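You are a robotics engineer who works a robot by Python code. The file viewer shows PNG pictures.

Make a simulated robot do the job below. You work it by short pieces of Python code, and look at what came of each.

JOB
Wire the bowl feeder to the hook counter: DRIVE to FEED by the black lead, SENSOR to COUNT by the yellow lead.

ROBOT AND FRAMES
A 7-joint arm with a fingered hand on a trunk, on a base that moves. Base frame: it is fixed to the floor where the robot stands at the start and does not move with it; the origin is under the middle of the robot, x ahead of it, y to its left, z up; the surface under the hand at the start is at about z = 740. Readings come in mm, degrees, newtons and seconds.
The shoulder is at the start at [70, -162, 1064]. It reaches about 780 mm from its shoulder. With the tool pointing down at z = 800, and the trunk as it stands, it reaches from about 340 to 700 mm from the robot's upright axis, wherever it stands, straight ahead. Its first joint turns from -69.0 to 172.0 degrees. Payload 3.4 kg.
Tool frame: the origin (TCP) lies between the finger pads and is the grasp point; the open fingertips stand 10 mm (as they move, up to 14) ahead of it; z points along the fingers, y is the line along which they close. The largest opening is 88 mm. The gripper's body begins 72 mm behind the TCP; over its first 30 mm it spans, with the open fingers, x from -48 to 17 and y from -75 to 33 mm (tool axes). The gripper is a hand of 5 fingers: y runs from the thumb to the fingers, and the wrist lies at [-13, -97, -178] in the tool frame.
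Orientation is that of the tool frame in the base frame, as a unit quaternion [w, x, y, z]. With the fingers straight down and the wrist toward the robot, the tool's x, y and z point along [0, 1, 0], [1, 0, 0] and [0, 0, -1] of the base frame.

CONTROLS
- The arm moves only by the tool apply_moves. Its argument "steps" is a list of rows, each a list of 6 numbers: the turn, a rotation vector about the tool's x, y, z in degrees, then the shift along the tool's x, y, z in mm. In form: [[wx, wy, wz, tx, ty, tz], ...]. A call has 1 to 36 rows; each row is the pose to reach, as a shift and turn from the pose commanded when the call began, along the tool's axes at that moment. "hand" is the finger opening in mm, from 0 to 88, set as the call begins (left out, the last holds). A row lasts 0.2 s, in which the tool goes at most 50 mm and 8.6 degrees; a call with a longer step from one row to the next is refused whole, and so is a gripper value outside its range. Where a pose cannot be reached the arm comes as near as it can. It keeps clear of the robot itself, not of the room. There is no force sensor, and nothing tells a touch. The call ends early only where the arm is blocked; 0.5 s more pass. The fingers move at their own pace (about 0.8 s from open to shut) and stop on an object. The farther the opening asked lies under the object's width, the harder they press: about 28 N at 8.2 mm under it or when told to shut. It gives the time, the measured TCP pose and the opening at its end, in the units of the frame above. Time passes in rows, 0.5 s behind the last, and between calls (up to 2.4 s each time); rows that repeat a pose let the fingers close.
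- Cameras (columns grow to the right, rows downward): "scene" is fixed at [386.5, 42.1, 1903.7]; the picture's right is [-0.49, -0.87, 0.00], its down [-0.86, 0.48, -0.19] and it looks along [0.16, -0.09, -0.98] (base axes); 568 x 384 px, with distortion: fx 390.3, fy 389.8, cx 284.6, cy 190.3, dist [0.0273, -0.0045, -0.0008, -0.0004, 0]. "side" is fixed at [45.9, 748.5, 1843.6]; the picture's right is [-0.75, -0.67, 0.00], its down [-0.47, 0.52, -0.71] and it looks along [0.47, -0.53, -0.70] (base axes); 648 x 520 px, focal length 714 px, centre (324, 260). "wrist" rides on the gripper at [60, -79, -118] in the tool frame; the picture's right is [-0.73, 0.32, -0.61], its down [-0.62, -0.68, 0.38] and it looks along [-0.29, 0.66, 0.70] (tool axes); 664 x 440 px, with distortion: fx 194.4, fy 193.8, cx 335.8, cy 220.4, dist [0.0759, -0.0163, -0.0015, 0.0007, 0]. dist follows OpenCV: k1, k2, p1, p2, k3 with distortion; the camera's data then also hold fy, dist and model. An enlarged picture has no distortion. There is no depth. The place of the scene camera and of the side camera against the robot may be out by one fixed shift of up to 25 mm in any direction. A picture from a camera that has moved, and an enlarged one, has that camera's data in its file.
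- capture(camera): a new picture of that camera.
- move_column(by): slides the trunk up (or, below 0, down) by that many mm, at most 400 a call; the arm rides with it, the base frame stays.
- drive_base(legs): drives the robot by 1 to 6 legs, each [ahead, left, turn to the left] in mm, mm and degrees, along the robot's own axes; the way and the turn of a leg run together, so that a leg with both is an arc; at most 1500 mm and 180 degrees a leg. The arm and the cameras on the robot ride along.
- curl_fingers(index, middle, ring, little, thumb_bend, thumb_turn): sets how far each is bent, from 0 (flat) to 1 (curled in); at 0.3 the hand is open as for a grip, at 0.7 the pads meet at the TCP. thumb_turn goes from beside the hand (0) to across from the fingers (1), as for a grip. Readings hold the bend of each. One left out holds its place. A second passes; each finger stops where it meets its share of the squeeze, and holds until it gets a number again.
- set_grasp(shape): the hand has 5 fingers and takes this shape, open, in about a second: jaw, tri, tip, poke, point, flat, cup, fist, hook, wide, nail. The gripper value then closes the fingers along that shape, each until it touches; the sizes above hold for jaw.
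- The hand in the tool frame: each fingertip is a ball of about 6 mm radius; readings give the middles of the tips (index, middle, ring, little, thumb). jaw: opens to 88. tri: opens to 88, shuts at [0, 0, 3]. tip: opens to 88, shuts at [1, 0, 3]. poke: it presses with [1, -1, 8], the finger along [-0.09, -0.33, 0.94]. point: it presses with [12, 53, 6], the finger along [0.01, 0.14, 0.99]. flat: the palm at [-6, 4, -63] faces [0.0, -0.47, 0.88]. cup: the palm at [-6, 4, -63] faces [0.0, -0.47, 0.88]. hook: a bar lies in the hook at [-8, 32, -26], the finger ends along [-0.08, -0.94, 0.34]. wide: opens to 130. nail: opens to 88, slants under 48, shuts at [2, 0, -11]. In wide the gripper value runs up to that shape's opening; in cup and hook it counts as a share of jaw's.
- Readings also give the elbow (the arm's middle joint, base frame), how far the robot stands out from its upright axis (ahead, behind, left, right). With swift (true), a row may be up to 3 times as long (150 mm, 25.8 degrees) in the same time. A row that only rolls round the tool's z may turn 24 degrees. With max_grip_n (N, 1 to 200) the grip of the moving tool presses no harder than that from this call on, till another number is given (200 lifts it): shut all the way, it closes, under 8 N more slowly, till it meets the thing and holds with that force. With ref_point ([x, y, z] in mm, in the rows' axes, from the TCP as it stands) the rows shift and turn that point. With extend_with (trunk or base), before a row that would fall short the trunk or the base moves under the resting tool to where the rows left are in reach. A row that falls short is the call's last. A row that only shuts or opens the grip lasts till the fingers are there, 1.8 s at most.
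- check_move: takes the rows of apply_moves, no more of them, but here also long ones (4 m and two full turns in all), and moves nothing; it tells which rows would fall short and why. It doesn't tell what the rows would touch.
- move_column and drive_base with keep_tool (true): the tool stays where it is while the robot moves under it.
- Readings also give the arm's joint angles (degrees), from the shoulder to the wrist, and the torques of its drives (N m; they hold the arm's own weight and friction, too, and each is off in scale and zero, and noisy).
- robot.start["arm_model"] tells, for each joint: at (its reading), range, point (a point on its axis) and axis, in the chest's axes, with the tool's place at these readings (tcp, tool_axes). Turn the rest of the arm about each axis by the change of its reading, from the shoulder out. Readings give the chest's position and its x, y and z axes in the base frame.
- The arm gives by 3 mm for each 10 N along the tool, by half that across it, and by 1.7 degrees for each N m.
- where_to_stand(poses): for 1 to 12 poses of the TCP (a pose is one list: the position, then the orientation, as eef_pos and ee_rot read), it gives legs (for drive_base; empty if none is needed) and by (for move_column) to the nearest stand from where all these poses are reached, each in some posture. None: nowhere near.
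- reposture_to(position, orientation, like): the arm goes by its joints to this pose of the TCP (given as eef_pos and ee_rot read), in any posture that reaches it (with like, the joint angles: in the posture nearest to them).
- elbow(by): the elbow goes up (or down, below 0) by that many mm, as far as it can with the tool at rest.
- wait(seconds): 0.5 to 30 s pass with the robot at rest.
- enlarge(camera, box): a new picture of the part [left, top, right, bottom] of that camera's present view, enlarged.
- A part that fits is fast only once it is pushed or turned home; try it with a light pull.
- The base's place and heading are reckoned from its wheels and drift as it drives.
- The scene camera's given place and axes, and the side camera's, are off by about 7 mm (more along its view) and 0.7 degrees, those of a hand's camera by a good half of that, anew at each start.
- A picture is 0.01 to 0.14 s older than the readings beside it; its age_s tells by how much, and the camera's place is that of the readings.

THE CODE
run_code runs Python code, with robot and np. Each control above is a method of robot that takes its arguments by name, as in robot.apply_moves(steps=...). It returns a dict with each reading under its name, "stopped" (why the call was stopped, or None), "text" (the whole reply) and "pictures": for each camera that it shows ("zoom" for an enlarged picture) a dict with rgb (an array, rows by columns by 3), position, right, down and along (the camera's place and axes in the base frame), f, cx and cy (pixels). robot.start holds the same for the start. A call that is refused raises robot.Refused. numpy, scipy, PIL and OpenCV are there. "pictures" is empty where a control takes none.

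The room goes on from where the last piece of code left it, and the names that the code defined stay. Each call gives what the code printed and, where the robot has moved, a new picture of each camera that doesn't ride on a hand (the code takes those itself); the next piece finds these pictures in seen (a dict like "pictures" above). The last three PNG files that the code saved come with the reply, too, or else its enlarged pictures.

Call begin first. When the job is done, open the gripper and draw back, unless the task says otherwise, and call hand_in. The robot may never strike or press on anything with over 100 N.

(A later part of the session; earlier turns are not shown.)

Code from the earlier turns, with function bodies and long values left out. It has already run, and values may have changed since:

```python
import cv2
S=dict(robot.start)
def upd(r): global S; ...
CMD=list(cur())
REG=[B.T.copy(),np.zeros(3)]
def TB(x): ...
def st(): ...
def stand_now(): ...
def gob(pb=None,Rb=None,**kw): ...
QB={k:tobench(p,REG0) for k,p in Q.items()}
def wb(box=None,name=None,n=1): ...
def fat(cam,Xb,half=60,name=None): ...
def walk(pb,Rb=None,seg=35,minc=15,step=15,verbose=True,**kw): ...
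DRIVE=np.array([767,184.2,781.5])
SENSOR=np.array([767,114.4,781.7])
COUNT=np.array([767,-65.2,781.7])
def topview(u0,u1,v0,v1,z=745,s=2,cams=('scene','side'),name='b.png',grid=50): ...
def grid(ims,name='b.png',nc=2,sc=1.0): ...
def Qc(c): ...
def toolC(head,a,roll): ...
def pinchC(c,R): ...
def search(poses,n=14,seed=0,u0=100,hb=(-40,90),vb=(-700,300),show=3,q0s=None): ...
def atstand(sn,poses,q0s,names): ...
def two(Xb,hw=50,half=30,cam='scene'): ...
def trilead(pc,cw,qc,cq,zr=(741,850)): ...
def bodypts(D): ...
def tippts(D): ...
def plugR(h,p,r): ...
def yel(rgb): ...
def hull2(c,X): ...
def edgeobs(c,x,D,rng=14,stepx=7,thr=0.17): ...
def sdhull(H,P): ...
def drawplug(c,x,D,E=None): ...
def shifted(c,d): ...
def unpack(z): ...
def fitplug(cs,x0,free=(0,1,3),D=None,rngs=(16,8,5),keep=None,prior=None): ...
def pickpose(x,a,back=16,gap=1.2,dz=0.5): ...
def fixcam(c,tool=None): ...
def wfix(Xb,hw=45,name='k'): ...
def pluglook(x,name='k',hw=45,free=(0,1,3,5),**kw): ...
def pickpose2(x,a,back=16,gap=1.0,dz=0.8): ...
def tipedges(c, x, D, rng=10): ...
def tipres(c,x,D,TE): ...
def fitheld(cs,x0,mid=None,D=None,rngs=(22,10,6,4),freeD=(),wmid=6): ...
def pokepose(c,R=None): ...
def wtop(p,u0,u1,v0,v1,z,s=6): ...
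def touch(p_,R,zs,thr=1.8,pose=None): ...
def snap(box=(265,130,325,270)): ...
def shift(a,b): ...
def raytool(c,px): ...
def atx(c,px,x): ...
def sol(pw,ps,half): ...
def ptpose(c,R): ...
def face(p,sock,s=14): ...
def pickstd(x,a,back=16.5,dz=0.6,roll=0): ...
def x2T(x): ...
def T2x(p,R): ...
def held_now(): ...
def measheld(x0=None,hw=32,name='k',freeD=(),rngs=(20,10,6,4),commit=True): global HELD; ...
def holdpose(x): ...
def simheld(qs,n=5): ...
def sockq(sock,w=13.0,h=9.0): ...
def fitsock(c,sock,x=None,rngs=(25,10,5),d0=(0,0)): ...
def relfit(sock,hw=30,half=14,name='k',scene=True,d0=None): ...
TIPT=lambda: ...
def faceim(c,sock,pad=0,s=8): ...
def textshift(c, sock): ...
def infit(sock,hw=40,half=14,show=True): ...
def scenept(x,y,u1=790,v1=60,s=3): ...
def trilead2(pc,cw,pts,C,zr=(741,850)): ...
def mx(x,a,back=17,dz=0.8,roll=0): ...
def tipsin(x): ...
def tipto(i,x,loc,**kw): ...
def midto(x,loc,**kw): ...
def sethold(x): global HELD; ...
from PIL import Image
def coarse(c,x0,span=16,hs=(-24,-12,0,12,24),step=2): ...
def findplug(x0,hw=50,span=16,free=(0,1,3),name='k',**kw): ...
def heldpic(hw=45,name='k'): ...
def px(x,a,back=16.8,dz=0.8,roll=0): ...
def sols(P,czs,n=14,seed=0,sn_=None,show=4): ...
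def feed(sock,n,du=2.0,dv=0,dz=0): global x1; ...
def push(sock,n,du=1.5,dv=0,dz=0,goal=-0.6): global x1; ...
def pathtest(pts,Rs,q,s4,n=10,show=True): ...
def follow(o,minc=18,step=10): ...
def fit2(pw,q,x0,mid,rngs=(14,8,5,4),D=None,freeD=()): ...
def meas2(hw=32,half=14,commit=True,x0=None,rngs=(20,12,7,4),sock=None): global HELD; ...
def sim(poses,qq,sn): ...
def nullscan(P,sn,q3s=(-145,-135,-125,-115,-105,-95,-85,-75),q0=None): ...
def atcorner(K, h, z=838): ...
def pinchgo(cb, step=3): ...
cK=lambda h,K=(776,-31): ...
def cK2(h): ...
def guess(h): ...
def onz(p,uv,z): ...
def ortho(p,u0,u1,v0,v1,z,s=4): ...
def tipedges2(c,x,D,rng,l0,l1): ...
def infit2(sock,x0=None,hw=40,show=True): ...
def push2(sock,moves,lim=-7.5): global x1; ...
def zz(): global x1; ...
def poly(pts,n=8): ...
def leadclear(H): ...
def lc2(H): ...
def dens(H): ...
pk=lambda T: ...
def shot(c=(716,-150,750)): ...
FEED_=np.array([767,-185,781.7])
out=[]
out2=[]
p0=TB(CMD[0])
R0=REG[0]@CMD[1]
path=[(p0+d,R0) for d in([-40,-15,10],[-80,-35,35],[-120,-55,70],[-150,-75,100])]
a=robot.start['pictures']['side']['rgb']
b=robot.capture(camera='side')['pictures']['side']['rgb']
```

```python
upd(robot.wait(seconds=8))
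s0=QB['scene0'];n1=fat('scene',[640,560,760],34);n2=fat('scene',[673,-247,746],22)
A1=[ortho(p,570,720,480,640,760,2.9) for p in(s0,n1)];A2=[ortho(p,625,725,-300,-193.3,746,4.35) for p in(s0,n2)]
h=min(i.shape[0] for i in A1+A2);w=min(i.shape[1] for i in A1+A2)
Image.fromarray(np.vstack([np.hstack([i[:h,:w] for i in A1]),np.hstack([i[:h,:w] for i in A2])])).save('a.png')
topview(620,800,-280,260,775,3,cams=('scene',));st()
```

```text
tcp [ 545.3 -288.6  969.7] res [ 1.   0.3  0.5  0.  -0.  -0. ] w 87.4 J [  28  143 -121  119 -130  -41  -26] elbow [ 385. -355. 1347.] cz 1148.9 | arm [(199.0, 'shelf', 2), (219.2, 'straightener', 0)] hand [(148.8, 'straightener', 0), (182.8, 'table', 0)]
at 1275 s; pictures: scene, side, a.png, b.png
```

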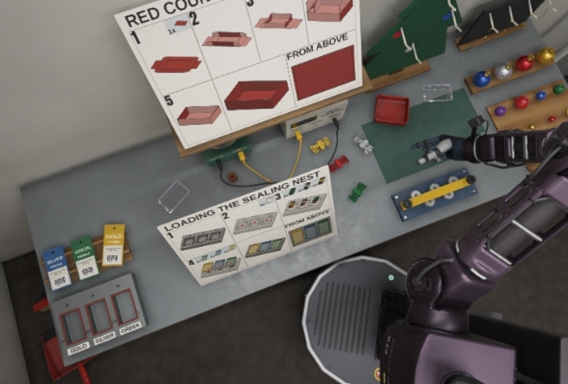

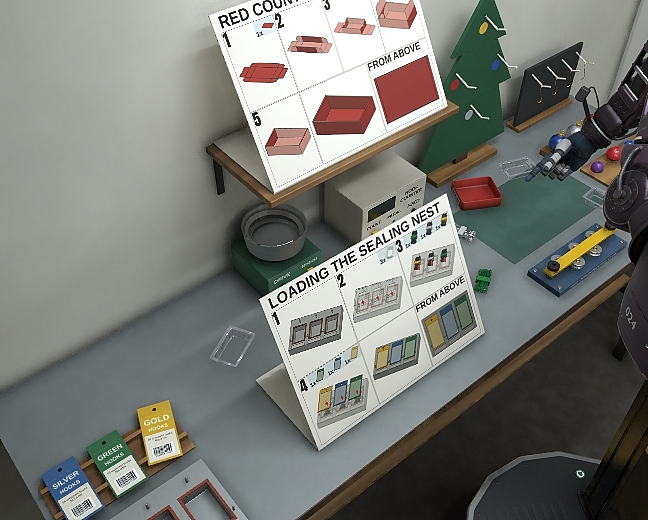

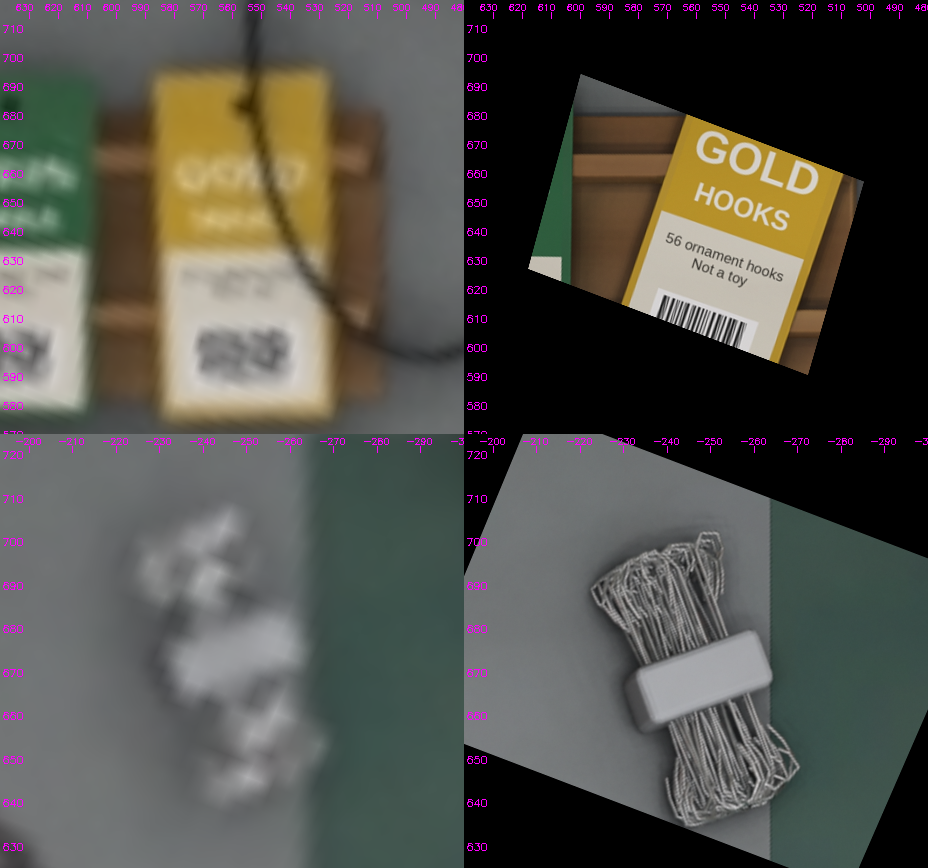

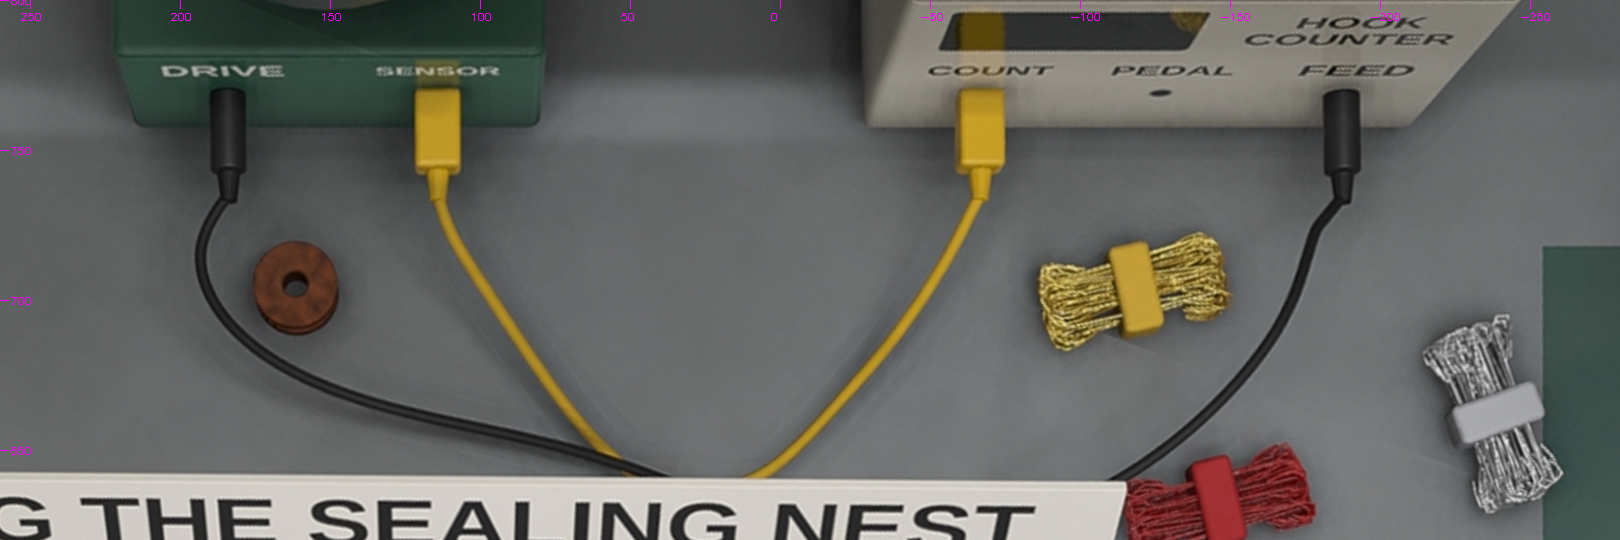

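Request:
hand_in()

```text
Handed in.
```

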